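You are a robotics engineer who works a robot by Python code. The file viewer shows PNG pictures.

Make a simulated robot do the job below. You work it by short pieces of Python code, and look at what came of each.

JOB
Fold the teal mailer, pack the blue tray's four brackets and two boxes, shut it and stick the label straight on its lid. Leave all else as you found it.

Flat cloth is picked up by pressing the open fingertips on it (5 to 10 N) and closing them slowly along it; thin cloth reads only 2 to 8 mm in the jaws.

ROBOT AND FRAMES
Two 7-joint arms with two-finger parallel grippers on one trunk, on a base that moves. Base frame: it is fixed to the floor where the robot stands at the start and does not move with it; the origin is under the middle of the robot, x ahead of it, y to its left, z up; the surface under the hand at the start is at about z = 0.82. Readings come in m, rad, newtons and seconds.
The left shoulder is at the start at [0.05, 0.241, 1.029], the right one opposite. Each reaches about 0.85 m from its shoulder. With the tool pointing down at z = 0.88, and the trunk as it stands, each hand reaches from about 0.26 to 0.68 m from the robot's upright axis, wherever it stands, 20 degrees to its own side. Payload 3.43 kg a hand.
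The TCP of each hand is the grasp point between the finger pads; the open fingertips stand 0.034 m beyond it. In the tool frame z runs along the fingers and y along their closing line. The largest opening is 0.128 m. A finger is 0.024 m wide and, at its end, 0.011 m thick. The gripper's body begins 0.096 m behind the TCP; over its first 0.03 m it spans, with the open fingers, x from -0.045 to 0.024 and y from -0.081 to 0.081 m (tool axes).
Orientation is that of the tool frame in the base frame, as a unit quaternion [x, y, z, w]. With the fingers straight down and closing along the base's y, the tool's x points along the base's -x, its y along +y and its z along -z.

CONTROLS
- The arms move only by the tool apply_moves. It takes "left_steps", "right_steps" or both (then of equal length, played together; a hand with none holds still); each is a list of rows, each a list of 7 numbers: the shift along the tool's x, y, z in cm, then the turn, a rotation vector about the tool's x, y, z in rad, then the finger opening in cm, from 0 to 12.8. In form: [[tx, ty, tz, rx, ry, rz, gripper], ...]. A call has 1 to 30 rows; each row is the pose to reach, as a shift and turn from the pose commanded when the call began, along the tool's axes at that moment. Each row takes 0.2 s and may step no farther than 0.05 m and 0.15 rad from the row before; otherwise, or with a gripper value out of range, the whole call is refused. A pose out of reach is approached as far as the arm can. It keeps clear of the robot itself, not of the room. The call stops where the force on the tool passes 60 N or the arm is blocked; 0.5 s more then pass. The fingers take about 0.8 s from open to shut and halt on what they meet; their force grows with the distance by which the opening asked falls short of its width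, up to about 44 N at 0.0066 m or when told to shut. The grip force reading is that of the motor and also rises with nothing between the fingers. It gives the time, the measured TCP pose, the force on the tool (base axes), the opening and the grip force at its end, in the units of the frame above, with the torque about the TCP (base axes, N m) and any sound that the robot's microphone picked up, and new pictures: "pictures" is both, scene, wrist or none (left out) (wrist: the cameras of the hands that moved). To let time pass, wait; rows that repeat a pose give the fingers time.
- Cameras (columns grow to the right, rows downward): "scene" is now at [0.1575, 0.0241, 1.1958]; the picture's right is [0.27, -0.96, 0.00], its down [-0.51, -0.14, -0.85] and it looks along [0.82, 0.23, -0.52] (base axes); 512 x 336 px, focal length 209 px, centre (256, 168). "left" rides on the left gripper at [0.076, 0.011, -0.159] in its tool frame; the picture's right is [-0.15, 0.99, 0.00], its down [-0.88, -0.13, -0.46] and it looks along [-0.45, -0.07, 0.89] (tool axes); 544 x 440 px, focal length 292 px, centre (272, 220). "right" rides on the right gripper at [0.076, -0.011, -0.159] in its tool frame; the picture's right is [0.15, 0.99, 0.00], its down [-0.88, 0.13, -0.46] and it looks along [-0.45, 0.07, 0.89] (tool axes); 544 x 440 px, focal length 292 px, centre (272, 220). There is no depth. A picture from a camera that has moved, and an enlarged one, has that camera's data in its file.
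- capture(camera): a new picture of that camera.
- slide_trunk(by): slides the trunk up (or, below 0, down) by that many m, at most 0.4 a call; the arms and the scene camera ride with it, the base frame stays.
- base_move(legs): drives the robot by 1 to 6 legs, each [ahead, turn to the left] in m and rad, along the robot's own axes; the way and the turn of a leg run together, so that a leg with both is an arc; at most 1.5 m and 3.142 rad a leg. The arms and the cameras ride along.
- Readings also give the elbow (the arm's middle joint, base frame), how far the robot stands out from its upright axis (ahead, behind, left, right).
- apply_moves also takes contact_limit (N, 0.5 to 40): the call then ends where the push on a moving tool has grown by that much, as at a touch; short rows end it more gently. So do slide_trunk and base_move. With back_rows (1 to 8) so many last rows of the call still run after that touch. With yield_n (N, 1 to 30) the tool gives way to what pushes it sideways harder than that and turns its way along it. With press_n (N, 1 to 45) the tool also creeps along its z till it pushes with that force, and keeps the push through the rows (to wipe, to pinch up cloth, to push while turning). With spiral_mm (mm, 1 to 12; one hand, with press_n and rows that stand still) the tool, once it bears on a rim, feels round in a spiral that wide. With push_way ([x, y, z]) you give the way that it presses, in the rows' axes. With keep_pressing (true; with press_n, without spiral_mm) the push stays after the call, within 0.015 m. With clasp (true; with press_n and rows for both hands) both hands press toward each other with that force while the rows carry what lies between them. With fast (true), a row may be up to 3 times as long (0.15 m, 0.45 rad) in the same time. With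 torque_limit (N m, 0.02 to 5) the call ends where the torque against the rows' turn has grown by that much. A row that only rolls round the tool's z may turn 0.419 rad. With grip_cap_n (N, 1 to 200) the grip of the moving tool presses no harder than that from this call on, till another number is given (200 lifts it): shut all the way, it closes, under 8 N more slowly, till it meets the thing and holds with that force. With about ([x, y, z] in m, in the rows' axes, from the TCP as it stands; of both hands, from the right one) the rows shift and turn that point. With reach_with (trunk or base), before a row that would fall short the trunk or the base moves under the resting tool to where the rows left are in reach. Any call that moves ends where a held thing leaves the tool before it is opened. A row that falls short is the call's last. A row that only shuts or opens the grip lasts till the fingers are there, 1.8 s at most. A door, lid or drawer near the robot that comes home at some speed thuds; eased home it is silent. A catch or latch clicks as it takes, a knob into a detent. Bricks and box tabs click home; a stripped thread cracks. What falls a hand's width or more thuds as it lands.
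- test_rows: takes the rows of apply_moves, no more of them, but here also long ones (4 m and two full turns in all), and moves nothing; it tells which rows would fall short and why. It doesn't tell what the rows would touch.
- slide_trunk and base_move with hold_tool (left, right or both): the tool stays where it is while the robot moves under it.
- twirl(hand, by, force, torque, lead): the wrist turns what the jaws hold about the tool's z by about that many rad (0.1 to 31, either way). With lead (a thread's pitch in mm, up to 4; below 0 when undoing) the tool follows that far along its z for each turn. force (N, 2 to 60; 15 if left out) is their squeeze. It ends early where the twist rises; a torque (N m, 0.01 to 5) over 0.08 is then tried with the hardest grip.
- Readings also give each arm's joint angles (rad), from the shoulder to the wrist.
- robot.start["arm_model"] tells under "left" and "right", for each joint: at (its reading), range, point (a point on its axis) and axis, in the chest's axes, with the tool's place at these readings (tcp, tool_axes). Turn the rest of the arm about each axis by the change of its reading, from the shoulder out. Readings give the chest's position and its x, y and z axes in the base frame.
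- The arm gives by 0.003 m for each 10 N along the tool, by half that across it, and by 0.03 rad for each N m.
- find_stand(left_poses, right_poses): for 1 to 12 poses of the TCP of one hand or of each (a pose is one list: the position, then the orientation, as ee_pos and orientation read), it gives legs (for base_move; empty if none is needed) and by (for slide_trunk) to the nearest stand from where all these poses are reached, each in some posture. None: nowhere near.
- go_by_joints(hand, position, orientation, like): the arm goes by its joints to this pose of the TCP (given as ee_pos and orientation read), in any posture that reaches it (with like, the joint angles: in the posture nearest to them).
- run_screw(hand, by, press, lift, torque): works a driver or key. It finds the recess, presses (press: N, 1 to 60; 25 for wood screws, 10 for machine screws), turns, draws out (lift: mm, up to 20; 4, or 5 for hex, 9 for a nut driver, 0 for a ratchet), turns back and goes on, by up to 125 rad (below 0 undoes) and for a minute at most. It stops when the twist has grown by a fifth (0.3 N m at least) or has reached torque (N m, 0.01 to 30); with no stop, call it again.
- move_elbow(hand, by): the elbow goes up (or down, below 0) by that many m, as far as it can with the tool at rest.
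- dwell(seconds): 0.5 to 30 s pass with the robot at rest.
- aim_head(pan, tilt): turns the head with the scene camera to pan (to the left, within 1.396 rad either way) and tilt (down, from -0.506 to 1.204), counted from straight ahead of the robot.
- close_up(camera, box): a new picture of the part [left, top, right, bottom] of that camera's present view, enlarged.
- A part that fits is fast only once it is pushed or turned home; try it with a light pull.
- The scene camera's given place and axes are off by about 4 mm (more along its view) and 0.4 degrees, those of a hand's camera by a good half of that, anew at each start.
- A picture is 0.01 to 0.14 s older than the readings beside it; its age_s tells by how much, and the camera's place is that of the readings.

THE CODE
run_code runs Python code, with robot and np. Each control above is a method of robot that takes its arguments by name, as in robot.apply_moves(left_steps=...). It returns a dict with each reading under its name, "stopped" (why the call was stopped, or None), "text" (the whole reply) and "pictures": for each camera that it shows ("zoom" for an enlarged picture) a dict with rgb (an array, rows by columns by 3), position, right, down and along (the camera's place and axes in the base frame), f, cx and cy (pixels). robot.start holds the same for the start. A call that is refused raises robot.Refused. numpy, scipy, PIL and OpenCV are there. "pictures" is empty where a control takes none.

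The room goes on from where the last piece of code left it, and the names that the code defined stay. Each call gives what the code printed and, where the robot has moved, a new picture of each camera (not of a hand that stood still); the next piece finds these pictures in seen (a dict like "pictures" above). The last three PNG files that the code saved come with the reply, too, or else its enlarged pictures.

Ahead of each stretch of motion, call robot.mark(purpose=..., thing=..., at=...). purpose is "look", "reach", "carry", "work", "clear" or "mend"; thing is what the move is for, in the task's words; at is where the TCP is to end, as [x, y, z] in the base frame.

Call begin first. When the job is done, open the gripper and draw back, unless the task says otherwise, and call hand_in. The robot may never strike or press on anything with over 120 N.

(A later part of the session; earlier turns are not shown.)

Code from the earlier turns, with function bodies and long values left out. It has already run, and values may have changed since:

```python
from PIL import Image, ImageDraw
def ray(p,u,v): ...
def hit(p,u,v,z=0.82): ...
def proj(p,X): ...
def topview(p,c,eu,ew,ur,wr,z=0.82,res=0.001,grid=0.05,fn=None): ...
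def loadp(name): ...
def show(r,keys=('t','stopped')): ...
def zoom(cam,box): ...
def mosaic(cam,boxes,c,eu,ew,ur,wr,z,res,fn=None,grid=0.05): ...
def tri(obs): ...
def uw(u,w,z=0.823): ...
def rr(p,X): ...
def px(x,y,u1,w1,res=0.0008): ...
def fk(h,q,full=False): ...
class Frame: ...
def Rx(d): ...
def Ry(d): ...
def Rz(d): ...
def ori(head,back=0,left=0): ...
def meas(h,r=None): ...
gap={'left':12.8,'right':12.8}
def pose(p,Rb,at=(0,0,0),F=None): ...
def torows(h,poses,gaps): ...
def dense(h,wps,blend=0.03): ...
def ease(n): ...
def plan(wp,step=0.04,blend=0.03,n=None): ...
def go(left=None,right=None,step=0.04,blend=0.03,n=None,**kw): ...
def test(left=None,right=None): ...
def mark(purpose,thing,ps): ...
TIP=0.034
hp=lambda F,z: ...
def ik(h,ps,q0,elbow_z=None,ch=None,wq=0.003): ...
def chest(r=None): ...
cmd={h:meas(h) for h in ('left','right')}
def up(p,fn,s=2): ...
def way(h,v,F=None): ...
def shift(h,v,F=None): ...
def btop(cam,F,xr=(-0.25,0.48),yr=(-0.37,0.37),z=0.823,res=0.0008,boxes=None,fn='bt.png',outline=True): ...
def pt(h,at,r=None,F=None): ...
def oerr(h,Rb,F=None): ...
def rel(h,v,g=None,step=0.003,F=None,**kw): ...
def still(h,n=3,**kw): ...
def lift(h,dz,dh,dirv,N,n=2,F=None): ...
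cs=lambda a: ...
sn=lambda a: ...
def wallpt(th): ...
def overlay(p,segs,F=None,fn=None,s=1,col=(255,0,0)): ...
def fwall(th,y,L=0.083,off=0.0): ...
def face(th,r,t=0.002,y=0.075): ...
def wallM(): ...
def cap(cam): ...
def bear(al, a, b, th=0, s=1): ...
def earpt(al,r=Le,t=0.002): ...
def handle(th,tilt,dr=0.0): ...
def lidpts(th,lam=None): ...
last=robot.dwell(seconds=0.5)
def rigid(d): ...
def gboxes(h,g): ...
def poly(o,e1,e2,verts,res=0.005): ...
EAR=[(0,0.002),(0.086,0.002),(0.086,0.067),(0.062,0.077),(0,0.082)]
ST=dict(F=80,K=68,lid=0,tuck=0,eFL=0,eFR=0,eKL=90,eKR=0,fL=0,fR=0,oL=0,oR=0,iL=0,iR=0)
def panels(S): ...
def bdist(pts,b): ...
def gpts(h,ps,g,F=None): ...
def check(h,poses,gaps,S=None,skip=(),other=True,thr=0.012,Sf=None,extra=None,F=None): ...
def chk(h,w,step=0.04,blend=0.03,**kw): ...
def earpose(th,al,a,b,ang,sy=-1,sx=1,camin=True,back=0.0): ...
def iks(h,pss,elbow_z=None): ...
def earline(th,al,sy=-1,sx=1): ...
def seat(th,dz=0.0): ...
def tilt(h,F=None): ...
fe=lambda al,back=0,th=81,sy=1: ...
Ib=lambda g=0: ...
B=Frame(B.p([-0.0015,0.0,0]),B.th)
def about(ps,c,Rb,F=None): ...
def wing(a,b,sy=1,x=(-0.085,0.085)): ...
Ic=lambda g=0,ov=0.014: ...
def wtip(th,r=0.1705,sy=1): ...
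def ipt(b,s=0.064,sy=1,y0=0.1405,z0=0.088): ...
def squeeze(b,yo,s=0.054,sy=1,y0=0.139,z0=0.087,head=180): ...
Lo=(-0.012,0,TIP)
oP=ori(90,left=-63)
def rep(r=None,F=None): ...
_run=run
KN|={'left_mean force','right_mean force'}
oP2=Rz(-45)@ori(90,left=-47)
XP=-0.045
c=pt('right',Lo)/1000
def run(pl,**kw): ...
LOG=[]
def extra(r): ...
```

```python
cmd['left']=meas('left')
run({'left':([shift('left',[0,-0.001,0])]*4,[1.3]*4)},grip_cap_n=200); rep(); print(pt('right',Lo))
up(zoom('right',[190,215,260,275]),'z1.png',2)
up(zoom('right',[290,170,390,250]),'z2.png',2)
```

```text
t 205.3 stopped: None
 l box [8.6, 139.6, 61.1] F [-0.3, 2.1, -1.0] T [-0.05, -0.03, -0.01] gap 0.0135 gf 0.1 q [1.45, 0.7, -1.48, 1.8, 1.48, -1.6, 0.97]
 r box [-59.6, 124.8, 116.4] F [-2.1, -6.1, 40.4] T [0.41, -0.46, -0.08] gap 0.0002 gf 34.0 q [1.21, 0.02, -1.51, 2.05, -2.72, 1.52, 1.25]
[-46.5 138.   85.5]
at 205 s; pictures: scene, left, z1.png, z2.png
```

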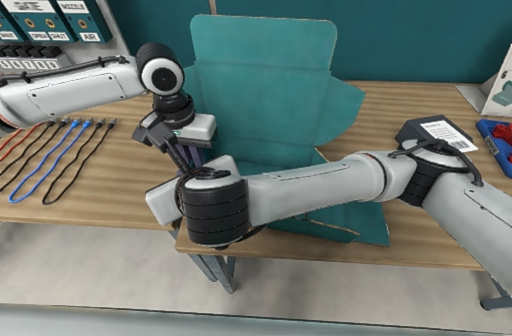

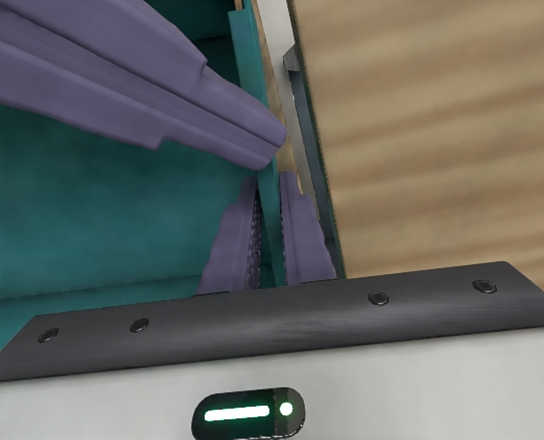

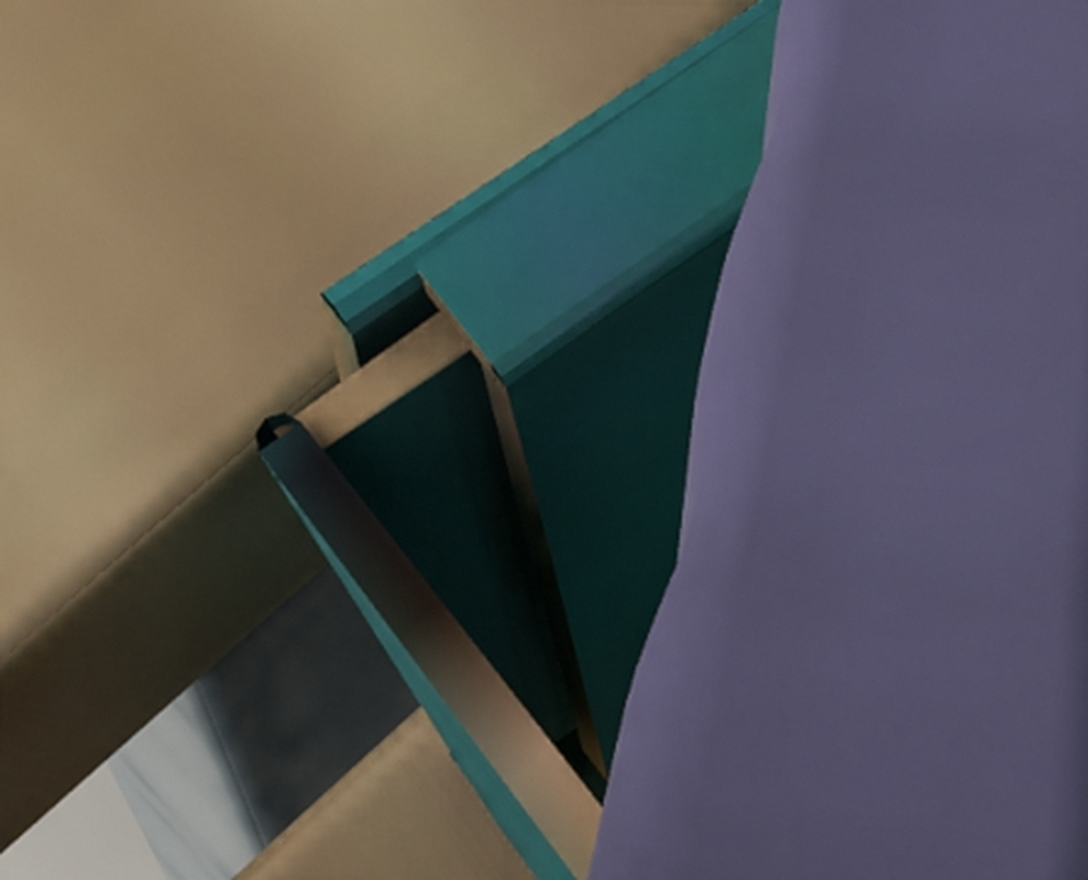

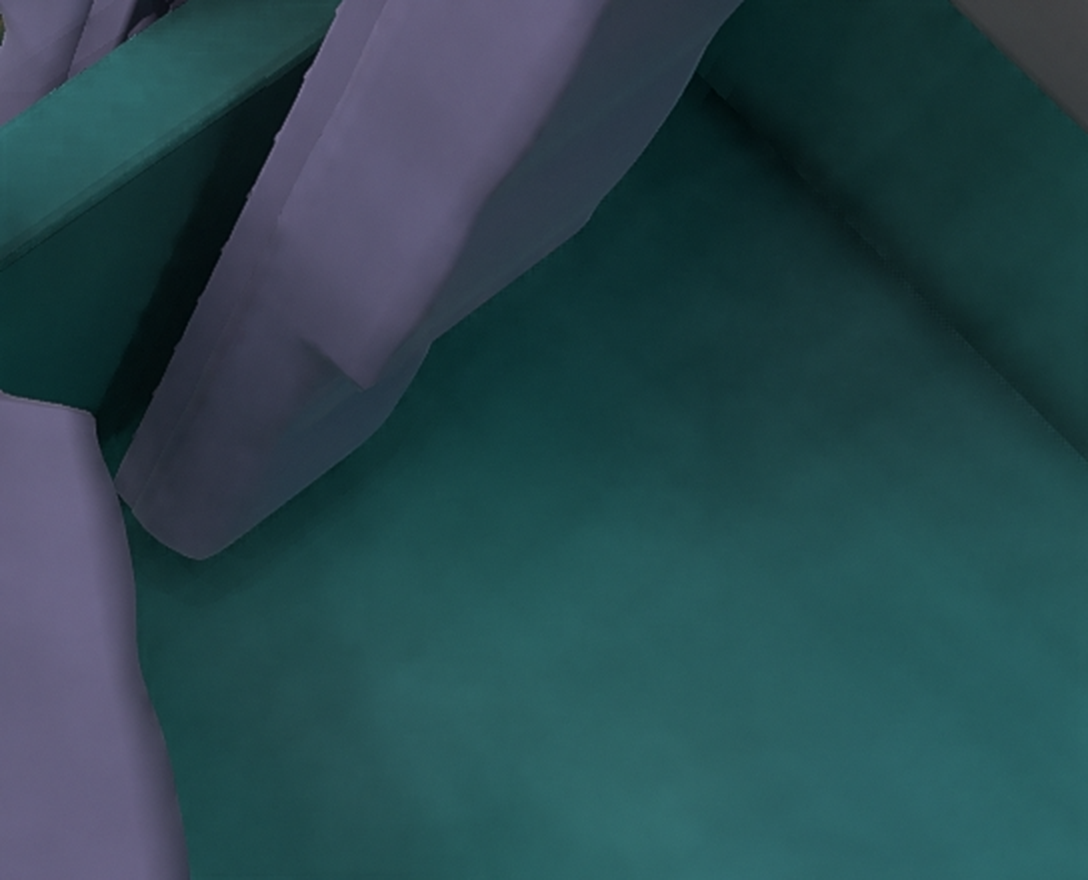

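```python
cmd['right']=meas('right')
mark('clear','left inner wall of the teal mailer',pose([-0.045,0.10,0.12],oP,Lo))
rel('right',[0,0,0.036],step=0.009); cmd['right']=meas('right'); print(pt('right',Lo))
up(zoom('right',[190,215,280,295]),'z1.png',2)
```

```text
t 207.0 stopped: None
 l box [10.0, 140.7, 60.8] F [-0.1, -0.6, -0.4] T [-0.02, -0.04, -0.01] gap 0.0132 gf 0.0 q [1.45, 0.7, -1.48, 1.8, 1.48, -1.6, 0.97]
 r box [-57.4, 126.4, 129.3] F [-0.3, -1.2, 0.1] T [-0.02, -0.0, -0.01] gap 0.0002 gf 33.9 q [1.24, -0.0, -1.45, 2.02, -2.61, 1.56, 1.21]
[-45.6 138.1  97.3]
at 207 s; pictures: scene, right, z1.png
```

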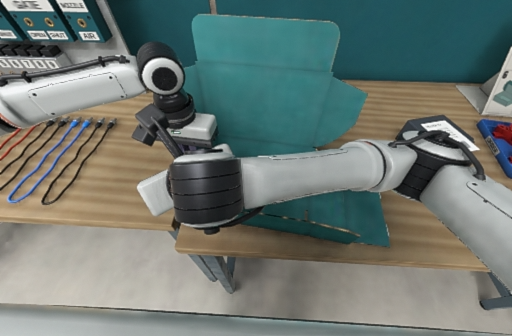

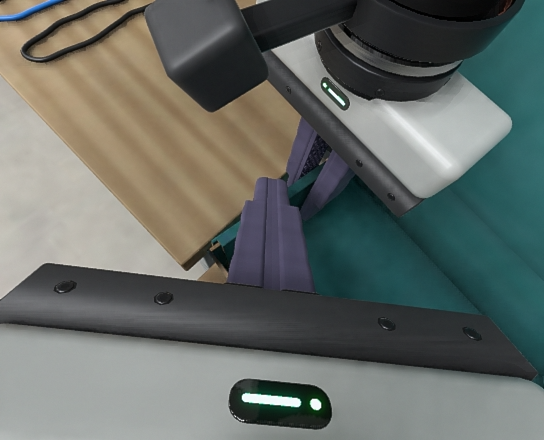

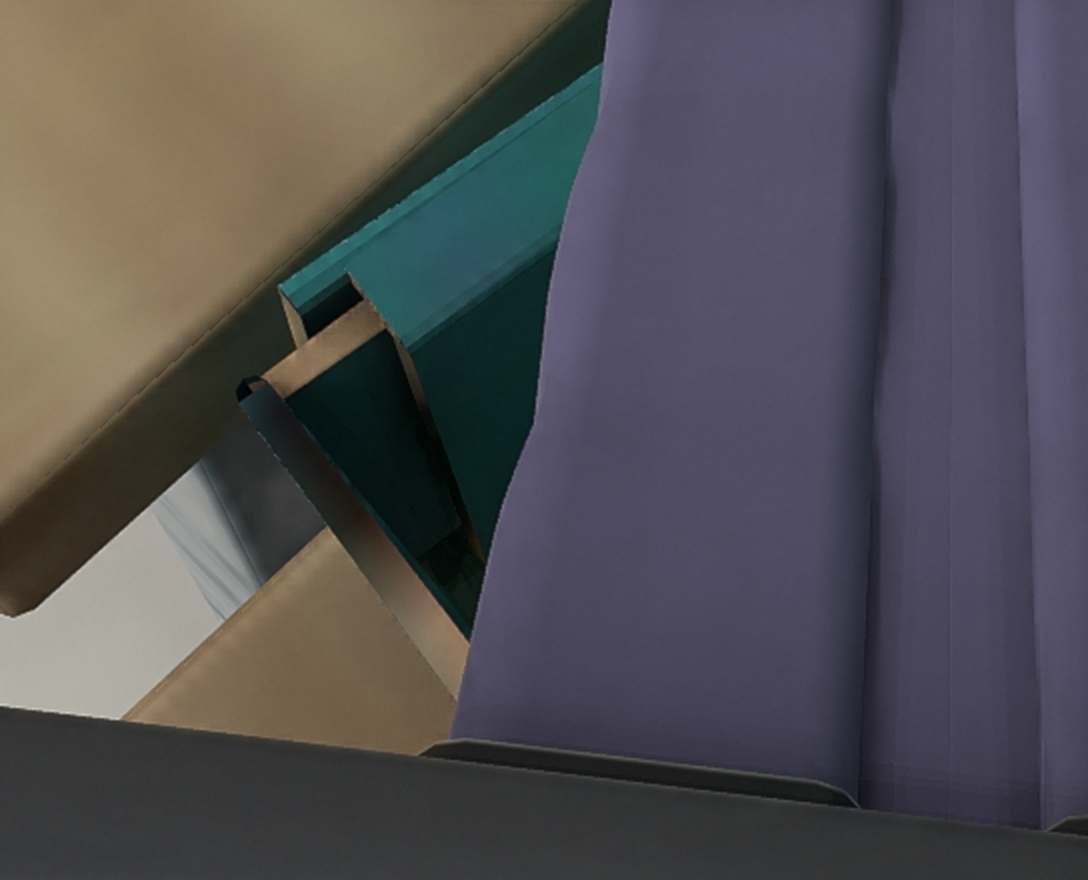

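```python
up(zoom('right',[290,170,390,250]),'z2.png',1)
ST.update(eKR=55,F=84,K=85)
fr=lambda al,back=0,th=84: earpose(th,al,0.057,0.038,4,sy=-1,sx=-1,back=back)
w=[(pose([-0.075,0.02,0.16],Rz(-20)@ori(90,left=-30)),1.0),(fr(0,0.085),3.5),(fr(0,0.06),3.5)]
chk('right',w+[(fr(0),3)])
iks('right',[x[0] for x in w]+[fr(0),fr(50),fr(100),fr(152)])
```

```text
right 26 rows; near: {'iL/f-': (0.0118, 0)}
   [ 1.28  0.31 -1.14  2.17 -1.95  1.58  0.62] 0.0 0.0 [ 0.34 -0.32 -0.08]
   [ 1.34  0.8  -0.99  2.46 -1.47  1.91  0.17] 0.0014 0.004 [ 0.27 -0.45 -0.04]
   [ 1.27  0.81 -1.04  2.46 -1.57  1.88  0.14] 0.0035 0.009 [ 0.27 -0.45 -0.06]
   [ 1.13  0.84 -1.17  2.46 -1.81  1.78  0.08] 0.0019 0.005 [ 0.25 -0.46 -0.09]
   [ 1.22  0.74 -1.21  2.24 -1.75  1.77 -0.89] 0.0 0.0 [ 0.28 -0.44 -0.08]
   [ 1.32  0.54 -1.31  2.07 -1.74  1.8  -1.7 ] 0.0 0.0 [ 0.32 -0.38 -0.06]
   [ 1.38  0.36 -1.41  2.06 -1.74  1.81 -2.42] 0.0 0.0 [ 0.34 -0.33 -0.05]
at 207 s; pictures: z2.png
```

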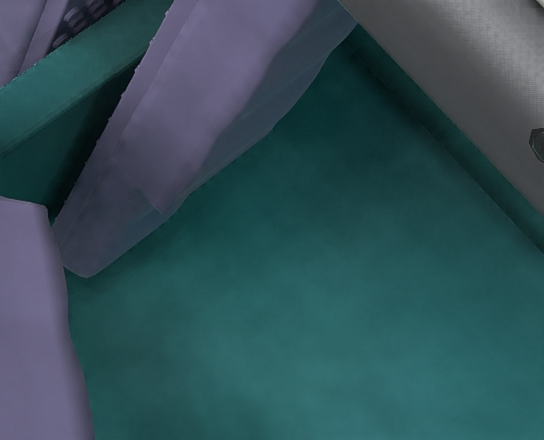

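```python
fr=lambda al,back=0,th=84,ang=14: earpose(th,al,0.054,0.040,ang,sy=-1,sx=-1,back=back)
w=[(pose([-0.075,0.02,0.16],Rz(-20)@ori(90,left=-30)),1.0),(pose([-0.085,-0.19,0.165],ori(90,left=-16)),3.5)]
iks('right',[x[0] for x in w]+[fr(0,0.06),fr(0),fr(50),fr(100),fr(152)])
mark('reach','right front ear of the teal mailer',fr(0))
go(right=w)
up(zoom('scene',[170,185,215,215]),'z1.png',2)
up(zoom('scene',[185,145,230,175]),'z2.png',2)
```

```text
[ 1.28  0.31 -1.14  2.17 -1.95  1.58  0.62] 0.0 0.0 [ 0.34 -0.32 -0.08]
   [ 1.2   0.9  -0.85  2.35 -1.42  1.75 -0.04] 0.0 0.0 [ 0.25 -0.47 -0.06]
   [ 1.11  1.01 -0.86  2.46 -1.54  1.71 -0.09] 0.0139 0.036 [ 0.22 -0.5  -0.07]
   [ 0.95  0.98 -0.97  2.46 -1.79  1.62 -0.11] 0.0105 0.027 [ 0.21 -0.49 -0.1 ]
   [ 1.08  0.78 -1.04  2.16 -1.65  1.76 -1.04] 0.0 0.0 [ 0.26 -0.45 -0.1 ]
   [ 1.23  0.47 -1.19  1.9  -1.65  1.92 -1.8 ] 0.0 0.0 [ 0.32 -0.37 -0.09]
   [ 1.36  0.24 -1.4   1.89 -1.68  1.96 -2.45] 0.0 0.0 [ 0.35 -0.29 -0.06]
t 210.0 stopped: None
 l box [9.5, 140.4, 61.1] F [0.8, 0.4, -0.7] T [-0.02, -0.03, 0.01] gap 0.0132 gf 0.2 q [1.45, 0.7, -1.49, 1.8, 1.48, -1.6, 0.97]
 r box [-85.7, -191.1, 163.5] F [0.2, 0.5, -0.3] T [-0.02, -0.0, -0.01] gap 0.0374 gf 0.0 q [1.3, 0.95, -0.97, 2.36, -1.4, 1.66, -0.05]
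at 210 s; pictures: scene, right, z1.png, z2.png
```

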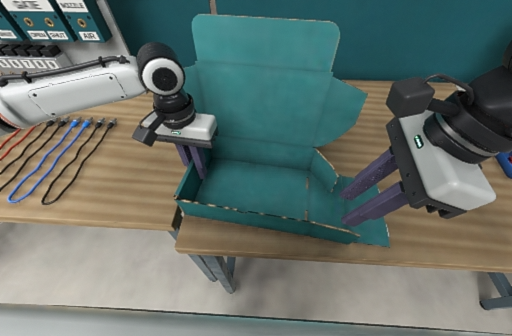

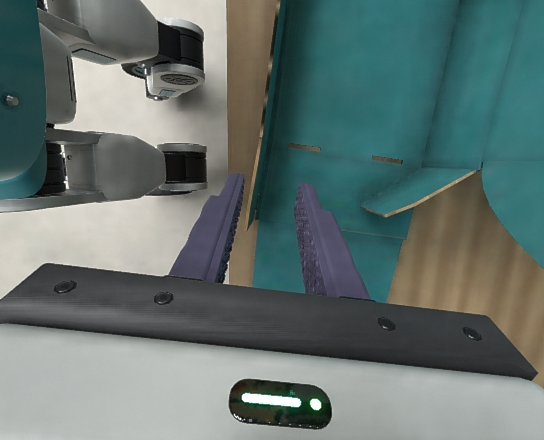

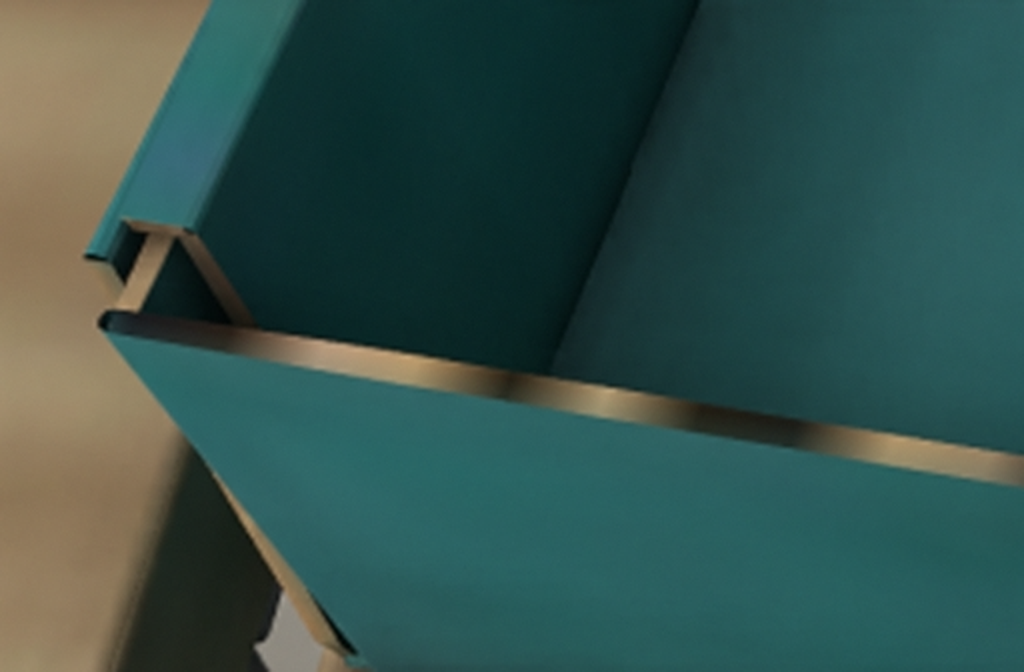

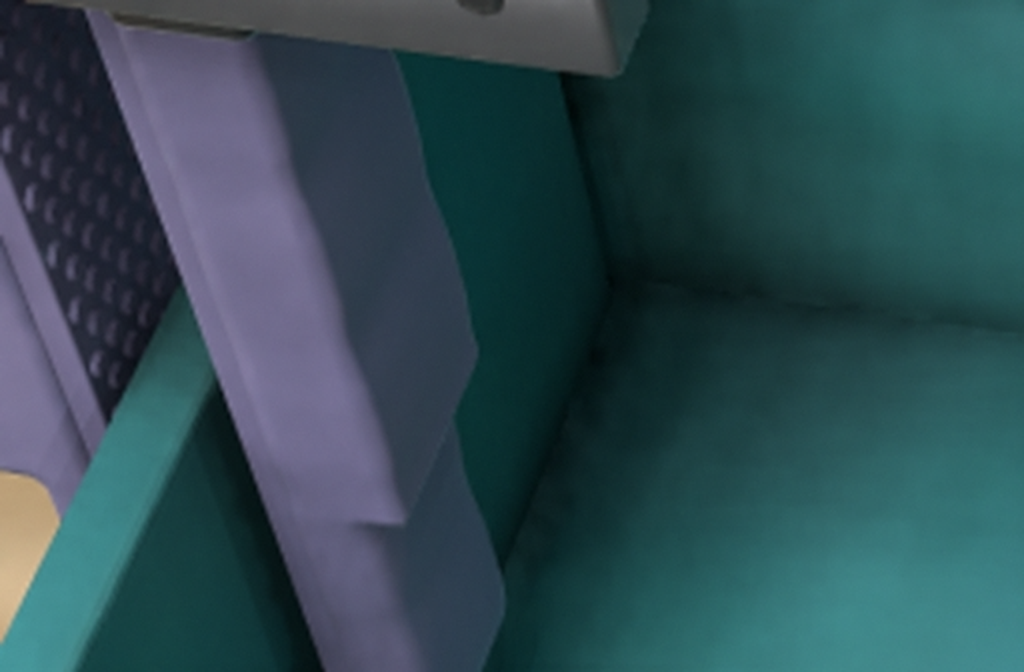

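```python
def moved(F,dx,dy,rot,c=(0.01,0.14)):
    cw=F.p([c[0],c[1],0]); Rw=Rz(rot); o=cw+Rw@(F.o-cw)+F.v([dx,dy,0]); return Frame(o,F.th+np.radians(rot))
Bs=B
for dx,dy,rot in ((0.02,0.0,7),(0.03,0.04,7),(0.03,0.06,10)):
    B=moved(Bs,dx,dy,rot); c,A=chest(); print('box in robot frame',(A.T@(B.o-c)).round(3),np.degrees(B.th+0.384).round(1))
    print(' R'); iks('right',[fr(0,0.06,ang=4),fr(0,ang=4),fr(152,ang=4),pose([0,-0.33,0.009],ori(180,left=-16),(0,0.011,TIP)),pose([0,-0.12,0.19],ori(180))])
    print(' L'); iks('left',[pose([-0.06,0.0,0.16],Rz(20)@ori(180+45,left=25)),pose([-0.045,-0.137,0.087],Rz(45)@ori(270,left=47),Lo)])
B=Bs
```

```text
box in robot frame [ 0.464  0.024 -0.319] -0.4
 R
   [ 1.33  0.88 -1.1   2.28 -1.6   1.79 -0.22] 0.0 0.0 [ 0.26 -0.47 -0.04]
   [ 1.21  0.89 -1.2   2.27 -1.78  1.68 -0.26] 0.0 0.0 [ 0.25 -0.47 -0.07]
   [ 1.43  0.42 -1.44  1.95 -1.74  1.74 -2.7 ] 0.0 0.0 [ 0.34 -0.35 -0.04]
   [ 1.25  1.15 -1.32  1.66 -1.45  1.41 -2.67] 0.0 0.0 [ 0.19 -0.52 -0.04]
   [ 1.7   0.45 -1.4   1.61 -1.44  1.79 -1.95] 0.0 0.0 [ 0.33 -0.36  0.04]
 L
   [ 1.46  0.61 -1.26  2.06  1.52 -1.4   2.57] 0.0 0.0 [ 0.31  0.4  -0.02]
   [ 0.19 -0.35 -0.65  2.17 -0.04 -1.71  2.95] 0.0063 0.023 [ 0.12  0.12 -0.28]
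box in robot frame [ 0.479  0.062 -0.319] -0.4
 R
   [ 1.37  0.73 -1.16  2.19 -1.63  1.8  -0.16] 0.0 0.0 [ 0.29 -0.44 -0.04]
   [ 1.25  0.74 -1.26  2.18 -1.8   1.69 -0.19] 0.0 0.0 [ 0.28 -0.44 -0.07]
   [ 1.46  0.29 -1.47  1.81 -1.73  1.72 -2.71] 0.0 0.0 [ 0.35 -0.31 -0.03]
   [ 1.27  1.05 -1.33  1.65 -1.48  1.4  -2.58] 0.0 0.0 [ 0.21 -0.5  -0.05]
   [ 1.7   0.32 -1.41  1.48 -1.47  1.78 -1.96] 0.0 0.0 [ 0.35 -0.32  0.04]
 L
   [ 1.48  0.73 -1.28  2.05  1.58 -1.37  2.45] 0.0 0.0 [ 0.29  0.43 -0.02]
   [ 0.25 -0.3  -0.56  2.2   0.06 -1.77  2.95] 0.0 0.0 [ 0.14  0.14 -0.28]
box in robot frame [ 0.489  0.081 -0.319] 2.6
 R
   [ 1.38  0.68 -1.18  2.1  -1.65  1.78 -0.25] 0.0 0.0 [ 0.3  -0.42 -0.04]
   [ 1.28  0.68 -1.27  2.09 -1.8   1.68 -0.28] 0.0 0.0 [ 0.29 -0.42 -0.07]
   [ 1.47  0.24 -1.48  1.72 -1.74  1.7  -2.8 ] 0.0 0.0 [ 0.35 -0.3  -0.03]
   [ 1.28  0.93 -1.32  1.52 -1.5   1.44 -2.64] 0.0 0.0 [ 0.24 -0.48 -0.05]
   [ 1.69  0.24 -1.4   1.36 -1.5   1.79 -2.05] 0.0 0.0 [ 0.35 -0.3   0.04]
 L
   [ 1.48  0.77 -1.27  2.05  1.58 -1.37  2.45] 0.0 0.0 [ 0.29  0.44 -0.02]
   [ 0.27 -0.29 -0.51  2.19  0.05 -1.77  2.95] 0.0 0.0 [ 0.14  0.14 -0.28]
at 210 s; pictures: none, as the robot has not moved
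```

```python
LoU=(0.012,0,TIP)
for dx,dy,rot in ((0.02,0.0,7),(0.02,0.025,7)):
    B=moved(Bs,dx,dy,rot)
    for yaw,lean in ((45,47),(35,42)):
        print(dx,dy,yaw,lean); iks('left',[pose([-0.06,0.0,0.16],ori(140,left=25)),pose([-0.045,-0.137,0.087],Rz(yaw)@ori(90,left=lean),LoU)])
        sv=cmd['right'],gap['right']; cmd['right']=pose([0.012,-0.1405,0.065],ori(180)); gap['right']=0.9
        check('left',[pose([-0.045,-0.137,0.087],Rz(yaw)@ori(90,left=lean),LoU)],[0],thr=0.04,S=dict(ST,oR=90,iR=180,eFR=90,eKR=90),skip=('eFR','iR','oR')); cmd['right'],gap['right']=sv
B=Bs
```

```text
0.02 0.0 45 47
   [ 1.45  0.6  -1.25  1.94  1.68 -1.42  0.63] 0.0 0.0 [ 0.32  0.4  -0.03]
   [ 1.25  0.3  -1.44  2.16  0.63 -1.33  1.04] 0.0 0.0 [ 0.34  0.31 -0.09]
left 1 rows; near: {'F/f-': (0.0393, 0), 'F/F-': (0.0362, 0), 'other/f+': (0.026, 0), 'other/f-': (0.0335, 0), 'other/F+': (0.0393, 0), 'other/F-': (0.0397, 0), 'other/body': (0.0127, 0)}
0.02 0.0 35 42
   [ 1.45  0.6  -1.25  1.94  1.68 -1.42  0.63] 0.0 0.0 [ 0.32  0.4  -0.03]
   [ 1.32  0.33 -1.42  2.07  0.89 -1.21  0.79] 0.0 0.0 [ 0.34  0.32 -0.07]
left 1 rows; near: {'F/F-': (0.0396, 0), 'other/f+': (0.0258, 0), 'other/f-': (0.0348, 0), 'other/F+': (0.0338, 0), 'other/F-': (0.0376, 0), 'other/body': (0.0043, 0), 'other/wrist': (0.0392, 0)}
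0.02 0.025 45 47
   [ 1.45  0.67 -1.24  1.96  1.7  -1.42  0.58] 0.0 0.0 [ 0.3   0.42 -0.03]
   [ 1.22  0.38 -1.4   2.21  0.64 -1.32  0.99] 0.0 0.0 [ 0.33  0.34 -0.1 ]
left 1 rows; near: {'F/f-': (0.0393, 0), 'F/F-': (0.0362, 0), 'other/f+': (0.026, 0), 'other/f-': (0.0335, 0), 'other/F+': (0.0393, 0), 'other/F-': (0.0397, 0), 'other/body': (0.0127, 0)}
0.02 0.025 35 42
   [ 1.45  0.67 -1.24  1.96  1.7  -1.42  0.58] 0.0 0.0 [ 0.3   0.42 -0.03]
   [ 1.29  0.42 -1.38  2.12  0.91 -1.2   0.74] 0.0 0.0 [ 0.33  0.35 -0.08]
left 1 rows; near: {'F/F-': (0.0396, 0), 'other/f+': (0.0258, 0), 'other/f-': (0.0348, 0), 'other/F+': (0.0338, 0), 'other/F-': (0.0376, 0), 'other/body': (0.0043, 0), 'other/wrist': (0.0392, 0)}
at 210 s; pictures: none, as the robot has not moved
```

```python
cmd['left']=meas('left')
g0=pose([0.0095,0.141,0.061],ori(180))
mark('carry','teal mailer',g0)
run({'left':([g0]*2,[0,0])},grip_cap_n=24)
B=moved(Bs,0.02,0.0,7)
g1=pose([0.0095,0.141,0.0612],ori(180))
mark('carry','teal mailer',g1)
go(left=[(g1,0)],step=0.012)
still('left',6,press_n=18,push_way=way('left',[0,0,-1]),keep_pressing=True); rep()
cap('right'); btop('right',B,xr=(-0.13,0.13),yr=(-0.35,0.05),res=0.0005,fn='bR.png')
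btop('scene',B,xr=(-0.15,0.15),yr=(-0.36,0.2),res=0.0007,boxes=[[150,125,290,225],[245,130,405,245]],fn='bS.png')
overlay(seen['right'],[earline(84,0,-1,-1),earline(85,55,-1,1)],fn='o1.png',s=2)
```

```text
t 212.8 stopped: None
 l box [10.2, 139.8, 59.9] F [0.4, -0.3, -0.7] T [-0.03, -0.01, -0.04] gap 0.0093 gf 26.3 q [1.45, 0.66, -1.48, 1.7, 1.48, -1.6, 1.03]
 r box [-144.5, -173.9, 162.2] F [0.0, 0.7, 0.3] T [-0.05, -0.01, -0.02] gap 0.0344 gf 0.0 q [1.3, 0.95, -0.97, 2.36, -1.4, 1.66, -0.05]
t 214.2 stopped: None
 l box [10.1, 139.7, 59.9] F [-2.3, 2.9, 17.4] T [0.09, 0.19, -0.04] gap 0.0093 gf 25.5 q [1.45, 0.65, -1.48, 1.7, 1.48, -1.6, 1.03]
 r box [-145.1, -174.7, 162.2] F [0.4, -0.1, 0.8] T [-0.0, 0.01, 0.03] gap 0.0344 gf 0.0 q [1.29, 0.95, -0.97, 2.36, -1.4, 1.66, -0.05]
at 214 s; pictures: scene, right, left, bR.png, bS.png, o1.png
```

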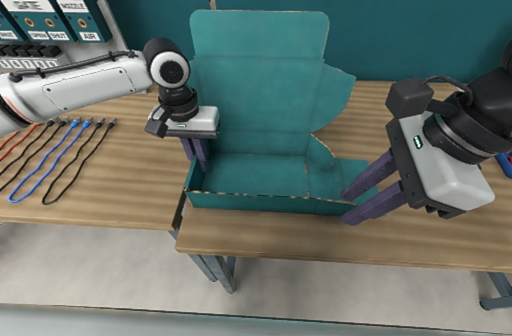

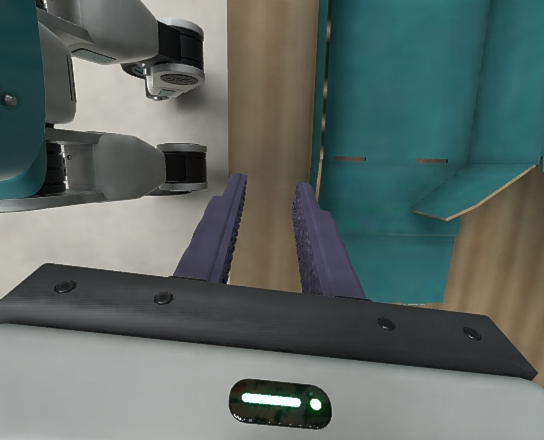

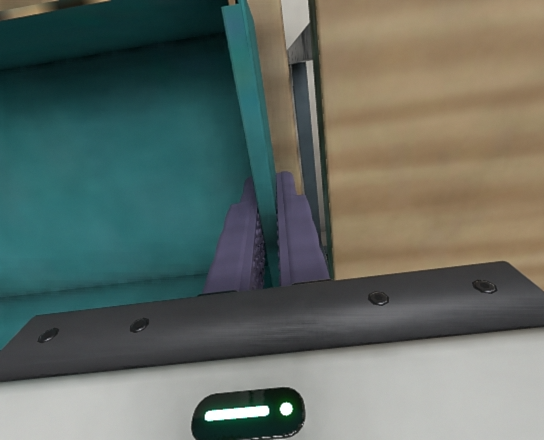

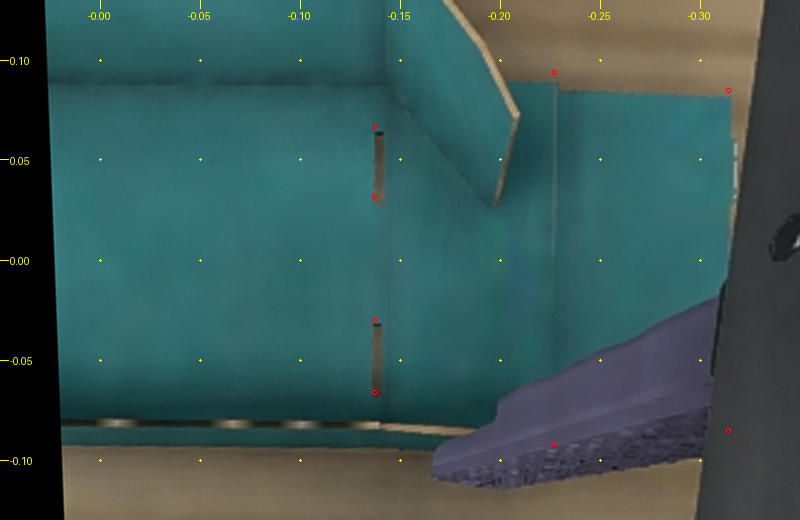

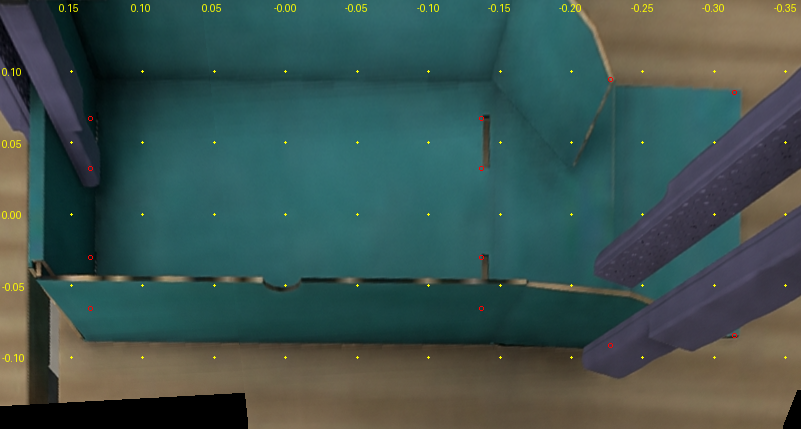

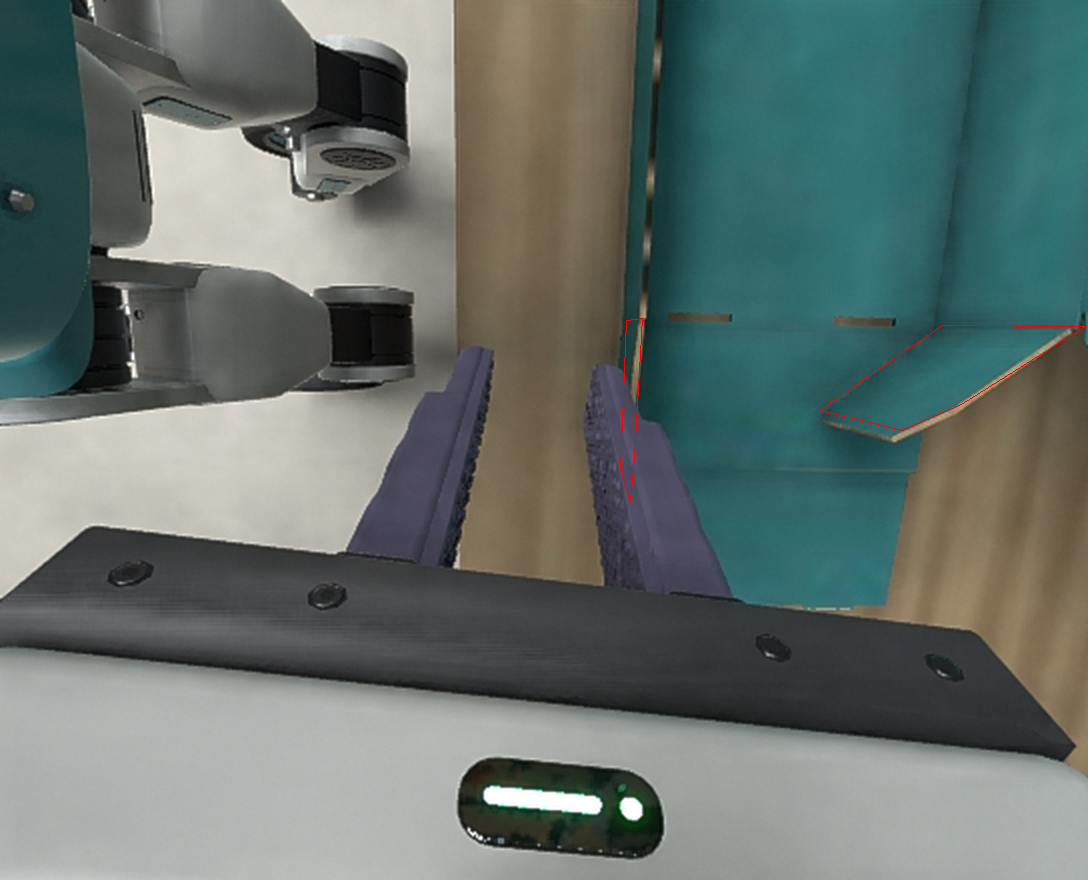

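```python
B=Frame(B.p([-0.001,-0.0008,0]),B.th-np.radians(0.2))
ST.update(F=85,K=85,eKR=50,eFR=0)
def fr(al,back=0,th=85.5):
    p,Rm=earpose(th,al,0.058,0.038,4,sy=-1,sx=-1,back=back); return (p+B.v([0,0.0012,0]),Rm)
w=[(fr(0,0.07),3.5),(fr(0),2.2)]
chk('right',w,skip=('eFR',))
als=list(range(0,160,12)); check('right',[fr(a) for a in als],[0.3]*len(als),Sf=lambda i:dict(ST,eFR=als[i]),skip=('eFR',))
mark('reach','right front ear of the teal mailer',fr(0))
go(right=w,step=0.03,blend=0.015)
run({'right':([fr(0)]*2,[0,0])},grip_cap_n=9); rep()
als=[3]+list(np.linspace(10,148,18))+[153]*3
mark('work','right front ear of the teal mailer',fr(86))
run({'right':([fr(a) for a in als],[0]*len(als))}); rep()
overlay(cap('right'),[earline(85.5,153,-1,-1)],fn='o1.png',s=2)
```

```text
right 10 rows; near: {}
right 14 rows; near: {'F/f+': (0.0077, 13), 'F/F+': (0.0038, 13)}
t 217.5 stopped: None
 l box [10.6, 140.5, 59.9] F [-2.8, 2.7, 16.2] T [0.08, 0.23, -0.05] gap 0.0093 gf 26.0 q [1.45, 0.65, -1.48, 1.7, 1.48, -1.6, 1.03]
 r box [-98.4, -201.5, 72.1] F [0.1, 0.1, 0.0] T [0.01, 0.01, 0.0] gap 0.0220 gf 0.1 q [1.2, 0.9, -1.2, 2.25, -1.76, 1.68, -0.27]
t 219.6 stopped: None
 l box [10.6, 140.5, 59.9] F [-2.1, 2.0, 16.7] T [0.06, 0.19, -0.07] gap 0.0093 gf 26.1 q [1.45, 0.65, -1.48, 1.7, 1.48, -1.6, 1.03]
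 r box [-96.8, -202.0, 73.6] F [2.3, 0.7, 1.7] T [-0.01, -0.13, -0.14] gap 0.0025 gf 11.1 q [1.2, 0.9, -1.2, 2.25, -1.76, 1.68, -0.27]
t 224.2 stopped: None
 l box [11.0, 141.3, 61.5] F [-2.4, -0.3, 18.5] T [0.16, 0.15, -0.22] gap 0.0093 gf 25.9 q [1.45, 0.65, -1.48, 1.7, 1.48, -1.6, 1.03]
 r box [-68.4, -83.6, 75.8] F [2.4, 8.3, 2.7] T [0.06, 0.02, -0.17] gap 0.0026 gf 8.6 q [1.46, 0.4, -1.48, 1.91, -1.7, 1.7, -2.73]
at 224 s; pictures: scene, right, o1.png
```

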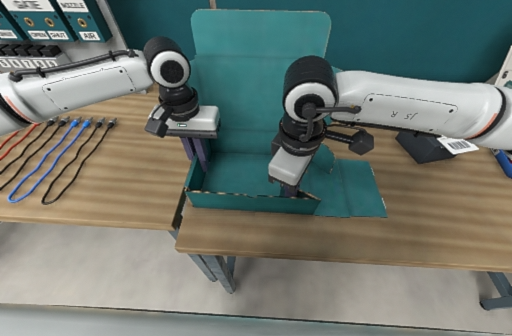

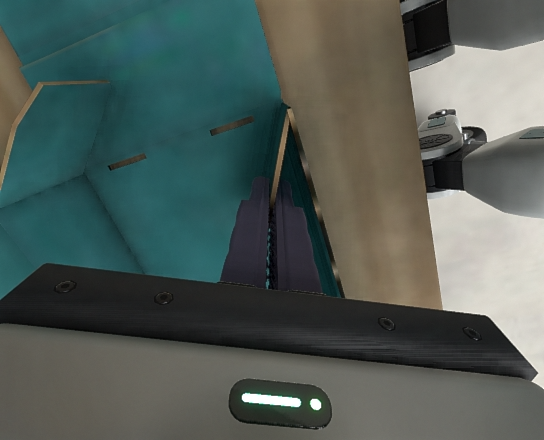

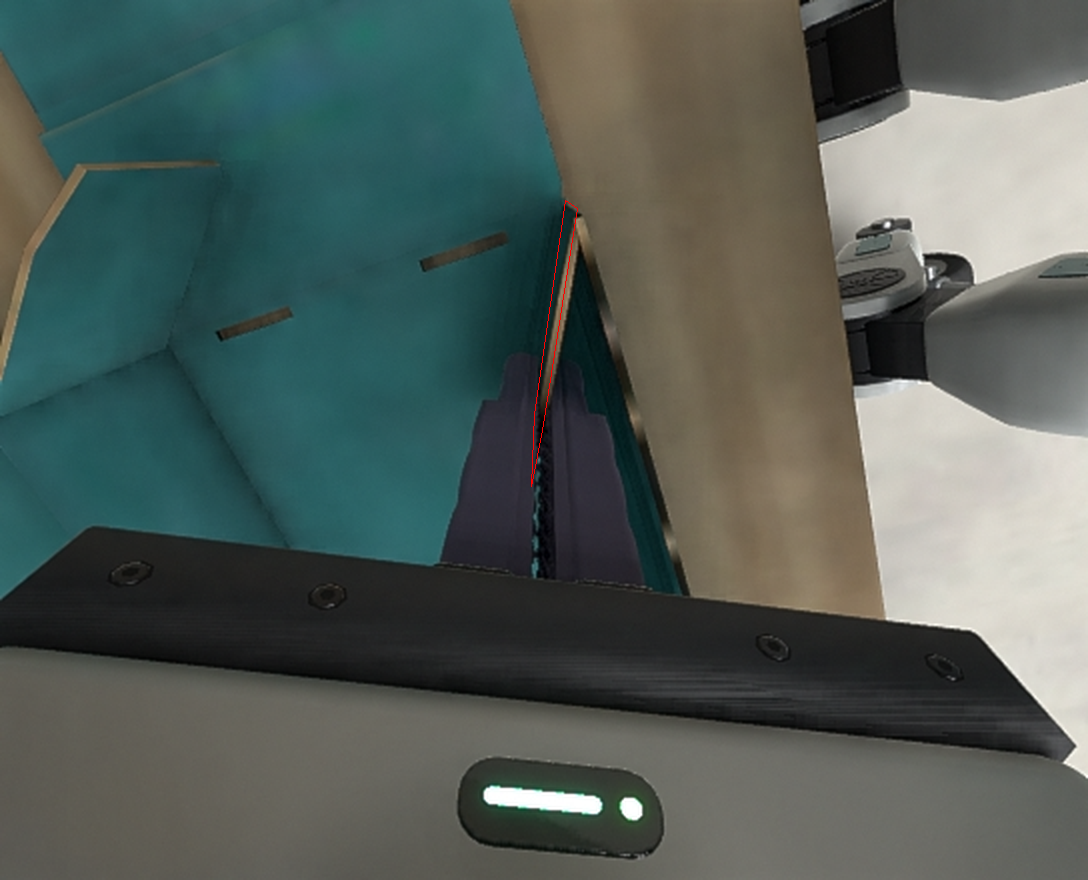

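```python
import inspect
print(ST, gap)
print(pt('left',(0,0,0)), pt('right',(0,0,0)))
```

```text
{'F': 85, 'K': 85, 'lid': 0, 'tuck': 0, 'eFL': 90, 'eFR': 0, 'eKL': 90, 'eKR': 50, 'fL': 0, 'fR': 0, 'oL': 90, 'oR': 0, 'iL': 180, 'iR': 0} {'left': np.float64(0.0), 'right': 0}
[ 11.  141.3  61.5] [-68.4 -83.6  75.8]
at 224 s; pictures: none, as the robot has not moved
```

```python
ps=cap('scene'); up(ps,'a.png',2)
pr=cap('right'); up(pr,'b.png',2)
pl_=cap('left'); up(pl_,'c.png',2)
rep()
```

```text
t 224.2 stopped: None
 l box [11.0, 141.3, 61.5] F [-2.4, -0.3, 18.5] T [0.16, 0.15, -0.22] gap 0.0093 gf 25.9 q [1.45, 0.65, -1.48, 1.7, 1.48, -1.6, 1.03]
 r box [-68.4, -83.6, 75.8] F [2.4, 8.3, 2.7] T [0.06, 0.02, -0.17] gap 0.0026 gf 8.6 q [1.46, 0.4, -1.48, 1.91, -1.7, 1.7, -2.73]
at 224 s; pictures: a.png, b.png, c.png
```

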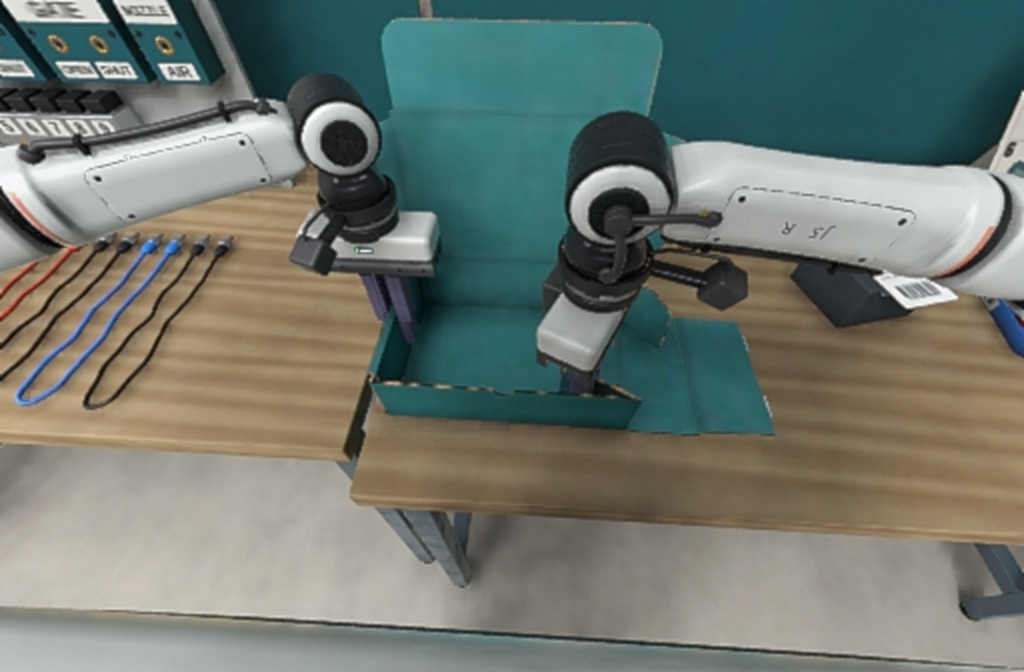

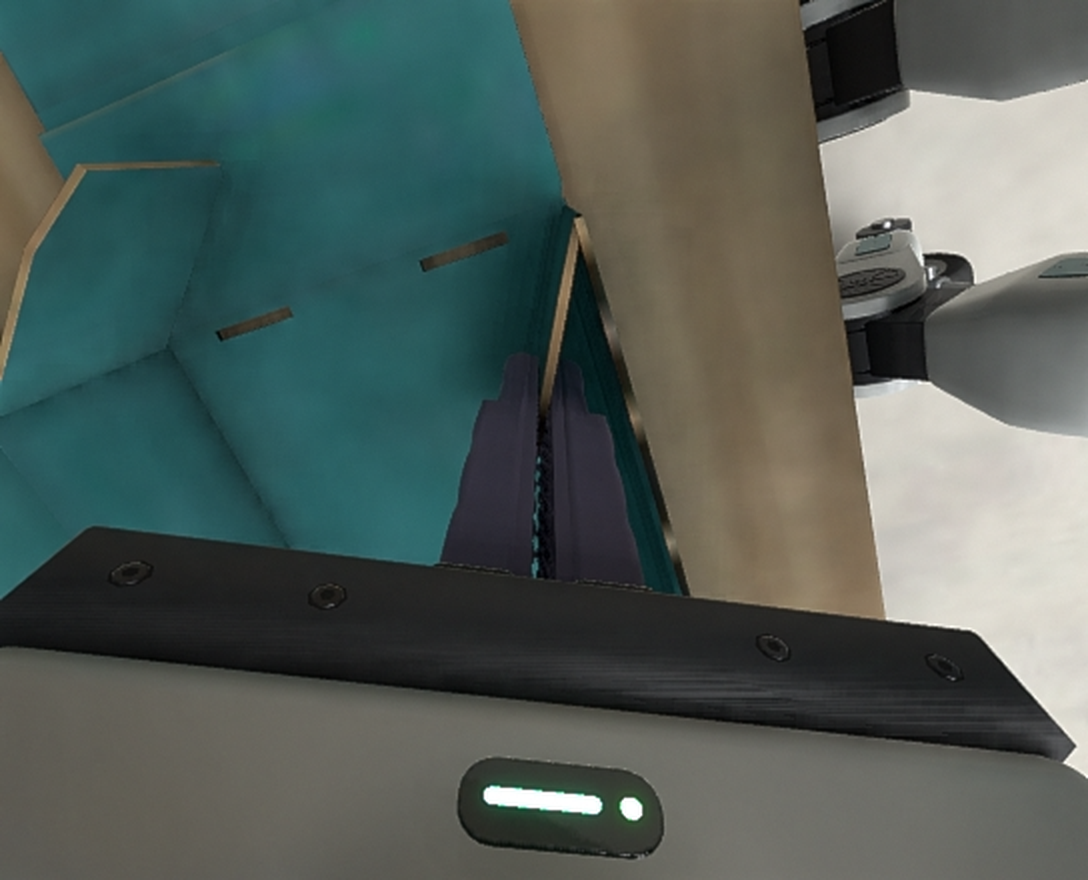

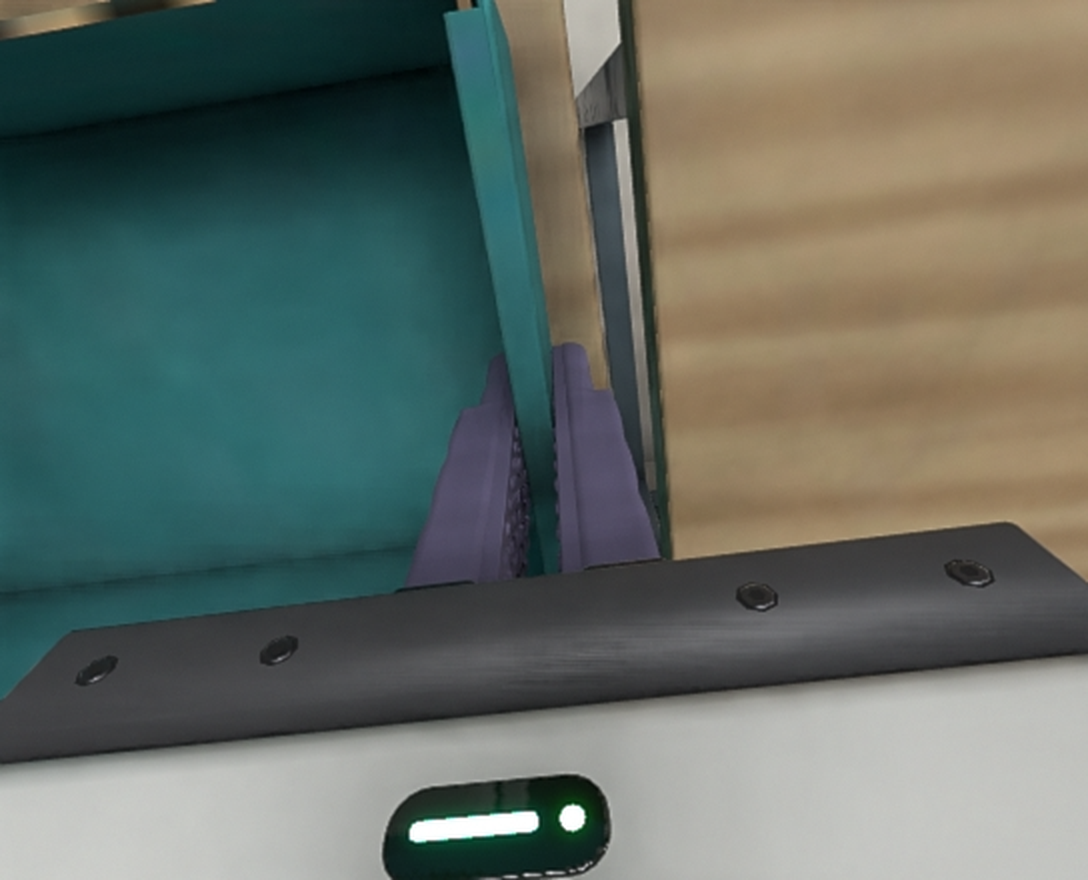

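```python
mark('work','right front ear of the teal mailer',fr(86))
r=robot.dwell(seconds=2.2); last=r; rep(r)
angs=[147,139,131,123,115,107,100,94,89,86]
ps=[fr(a) for a in angs]
r=run({'right':(ps+[ps[-1]]*2,[0]*len(ps)+[1.4,2.6])}); rep(r)
```

```text
t 226.4 stopped: None
 l box [11.1, 141.2, 61.5] F [-2.1, -1.2, 18.3] T [0.09, 0.2, -0.17] gap 0.0093 gf 25.8 q [1.45, 0.65, -1.48, 1.7, 1.48, -1.6, 1.03]
 r box [-68.5, -83.7, 75.8] F [1.1, 7.6, 3.1] T [0.08, -0.04, -0.13] gap 0.0024 gf 8.7 q [1.46, 0.4, -1.48, 1.91, -1.7, 1.7, -2.73]
t 229.4 stopped: None
 l box [11.1, 141.2, 61.5] F [-1.3, 0.3, 18.5] T [0.08, 0.16, -0.18] gap 0.0093 gf 26.0 q [1.45, 0.65, -1.48, 1.7, 1.48, -1.6, 1.03]
 r box [-37.2, -144.6, 77.8] F [-0.8, -0.2, 0.0] T [0.01, -0.01, 0.02] gap 0.0255 gf 0.0 q [1.41, 0.6, -1.39, 1.88, -1.68, 1.69, -1.79]
at 229 s; pictures: scene, right
```

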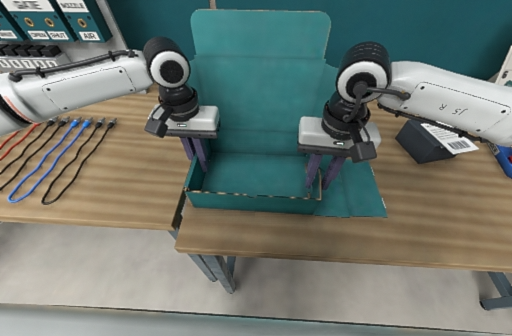

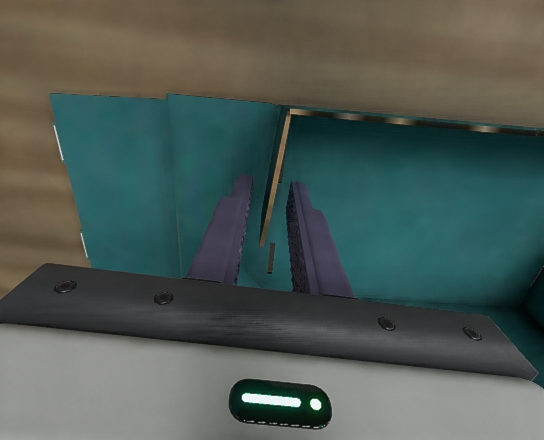

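```python
p=cap('right')
segs=[earline(85.5,a,-1,-1) for a in (86,)]+[[(-0.066,-0.138,0.003),(-0.030,-0.138,0.003)],[(0.032,-0.138,0.003),(0.067,-0.138,0.003)],[(-0.085,-0.3145,0.003),(0.085,-0.3145,0.003)],[(-0.092,-0.2275,0.003),(0.092,-0.2275,0.003)],[(-0.0915+0.083*cs(85.5)*-1,-0.141,0.085),(-0.0915-0.083*cs(85.5),0.141,0.085)]]
overlay(p,segs,fn='a.png',s=2)
z=zoom('scene',(160,100,400,250)); overlay(z,segs+[earline(85,50,-1,1)],fn='b.png',s=1)
print(EAR)
```

```text
[(0, 0.002), (0.086, 0.002), (0.086, 0.067), (0.062, 0.077), (0, 0.082)]
at 229 s; pictures: a.png, b.png
```

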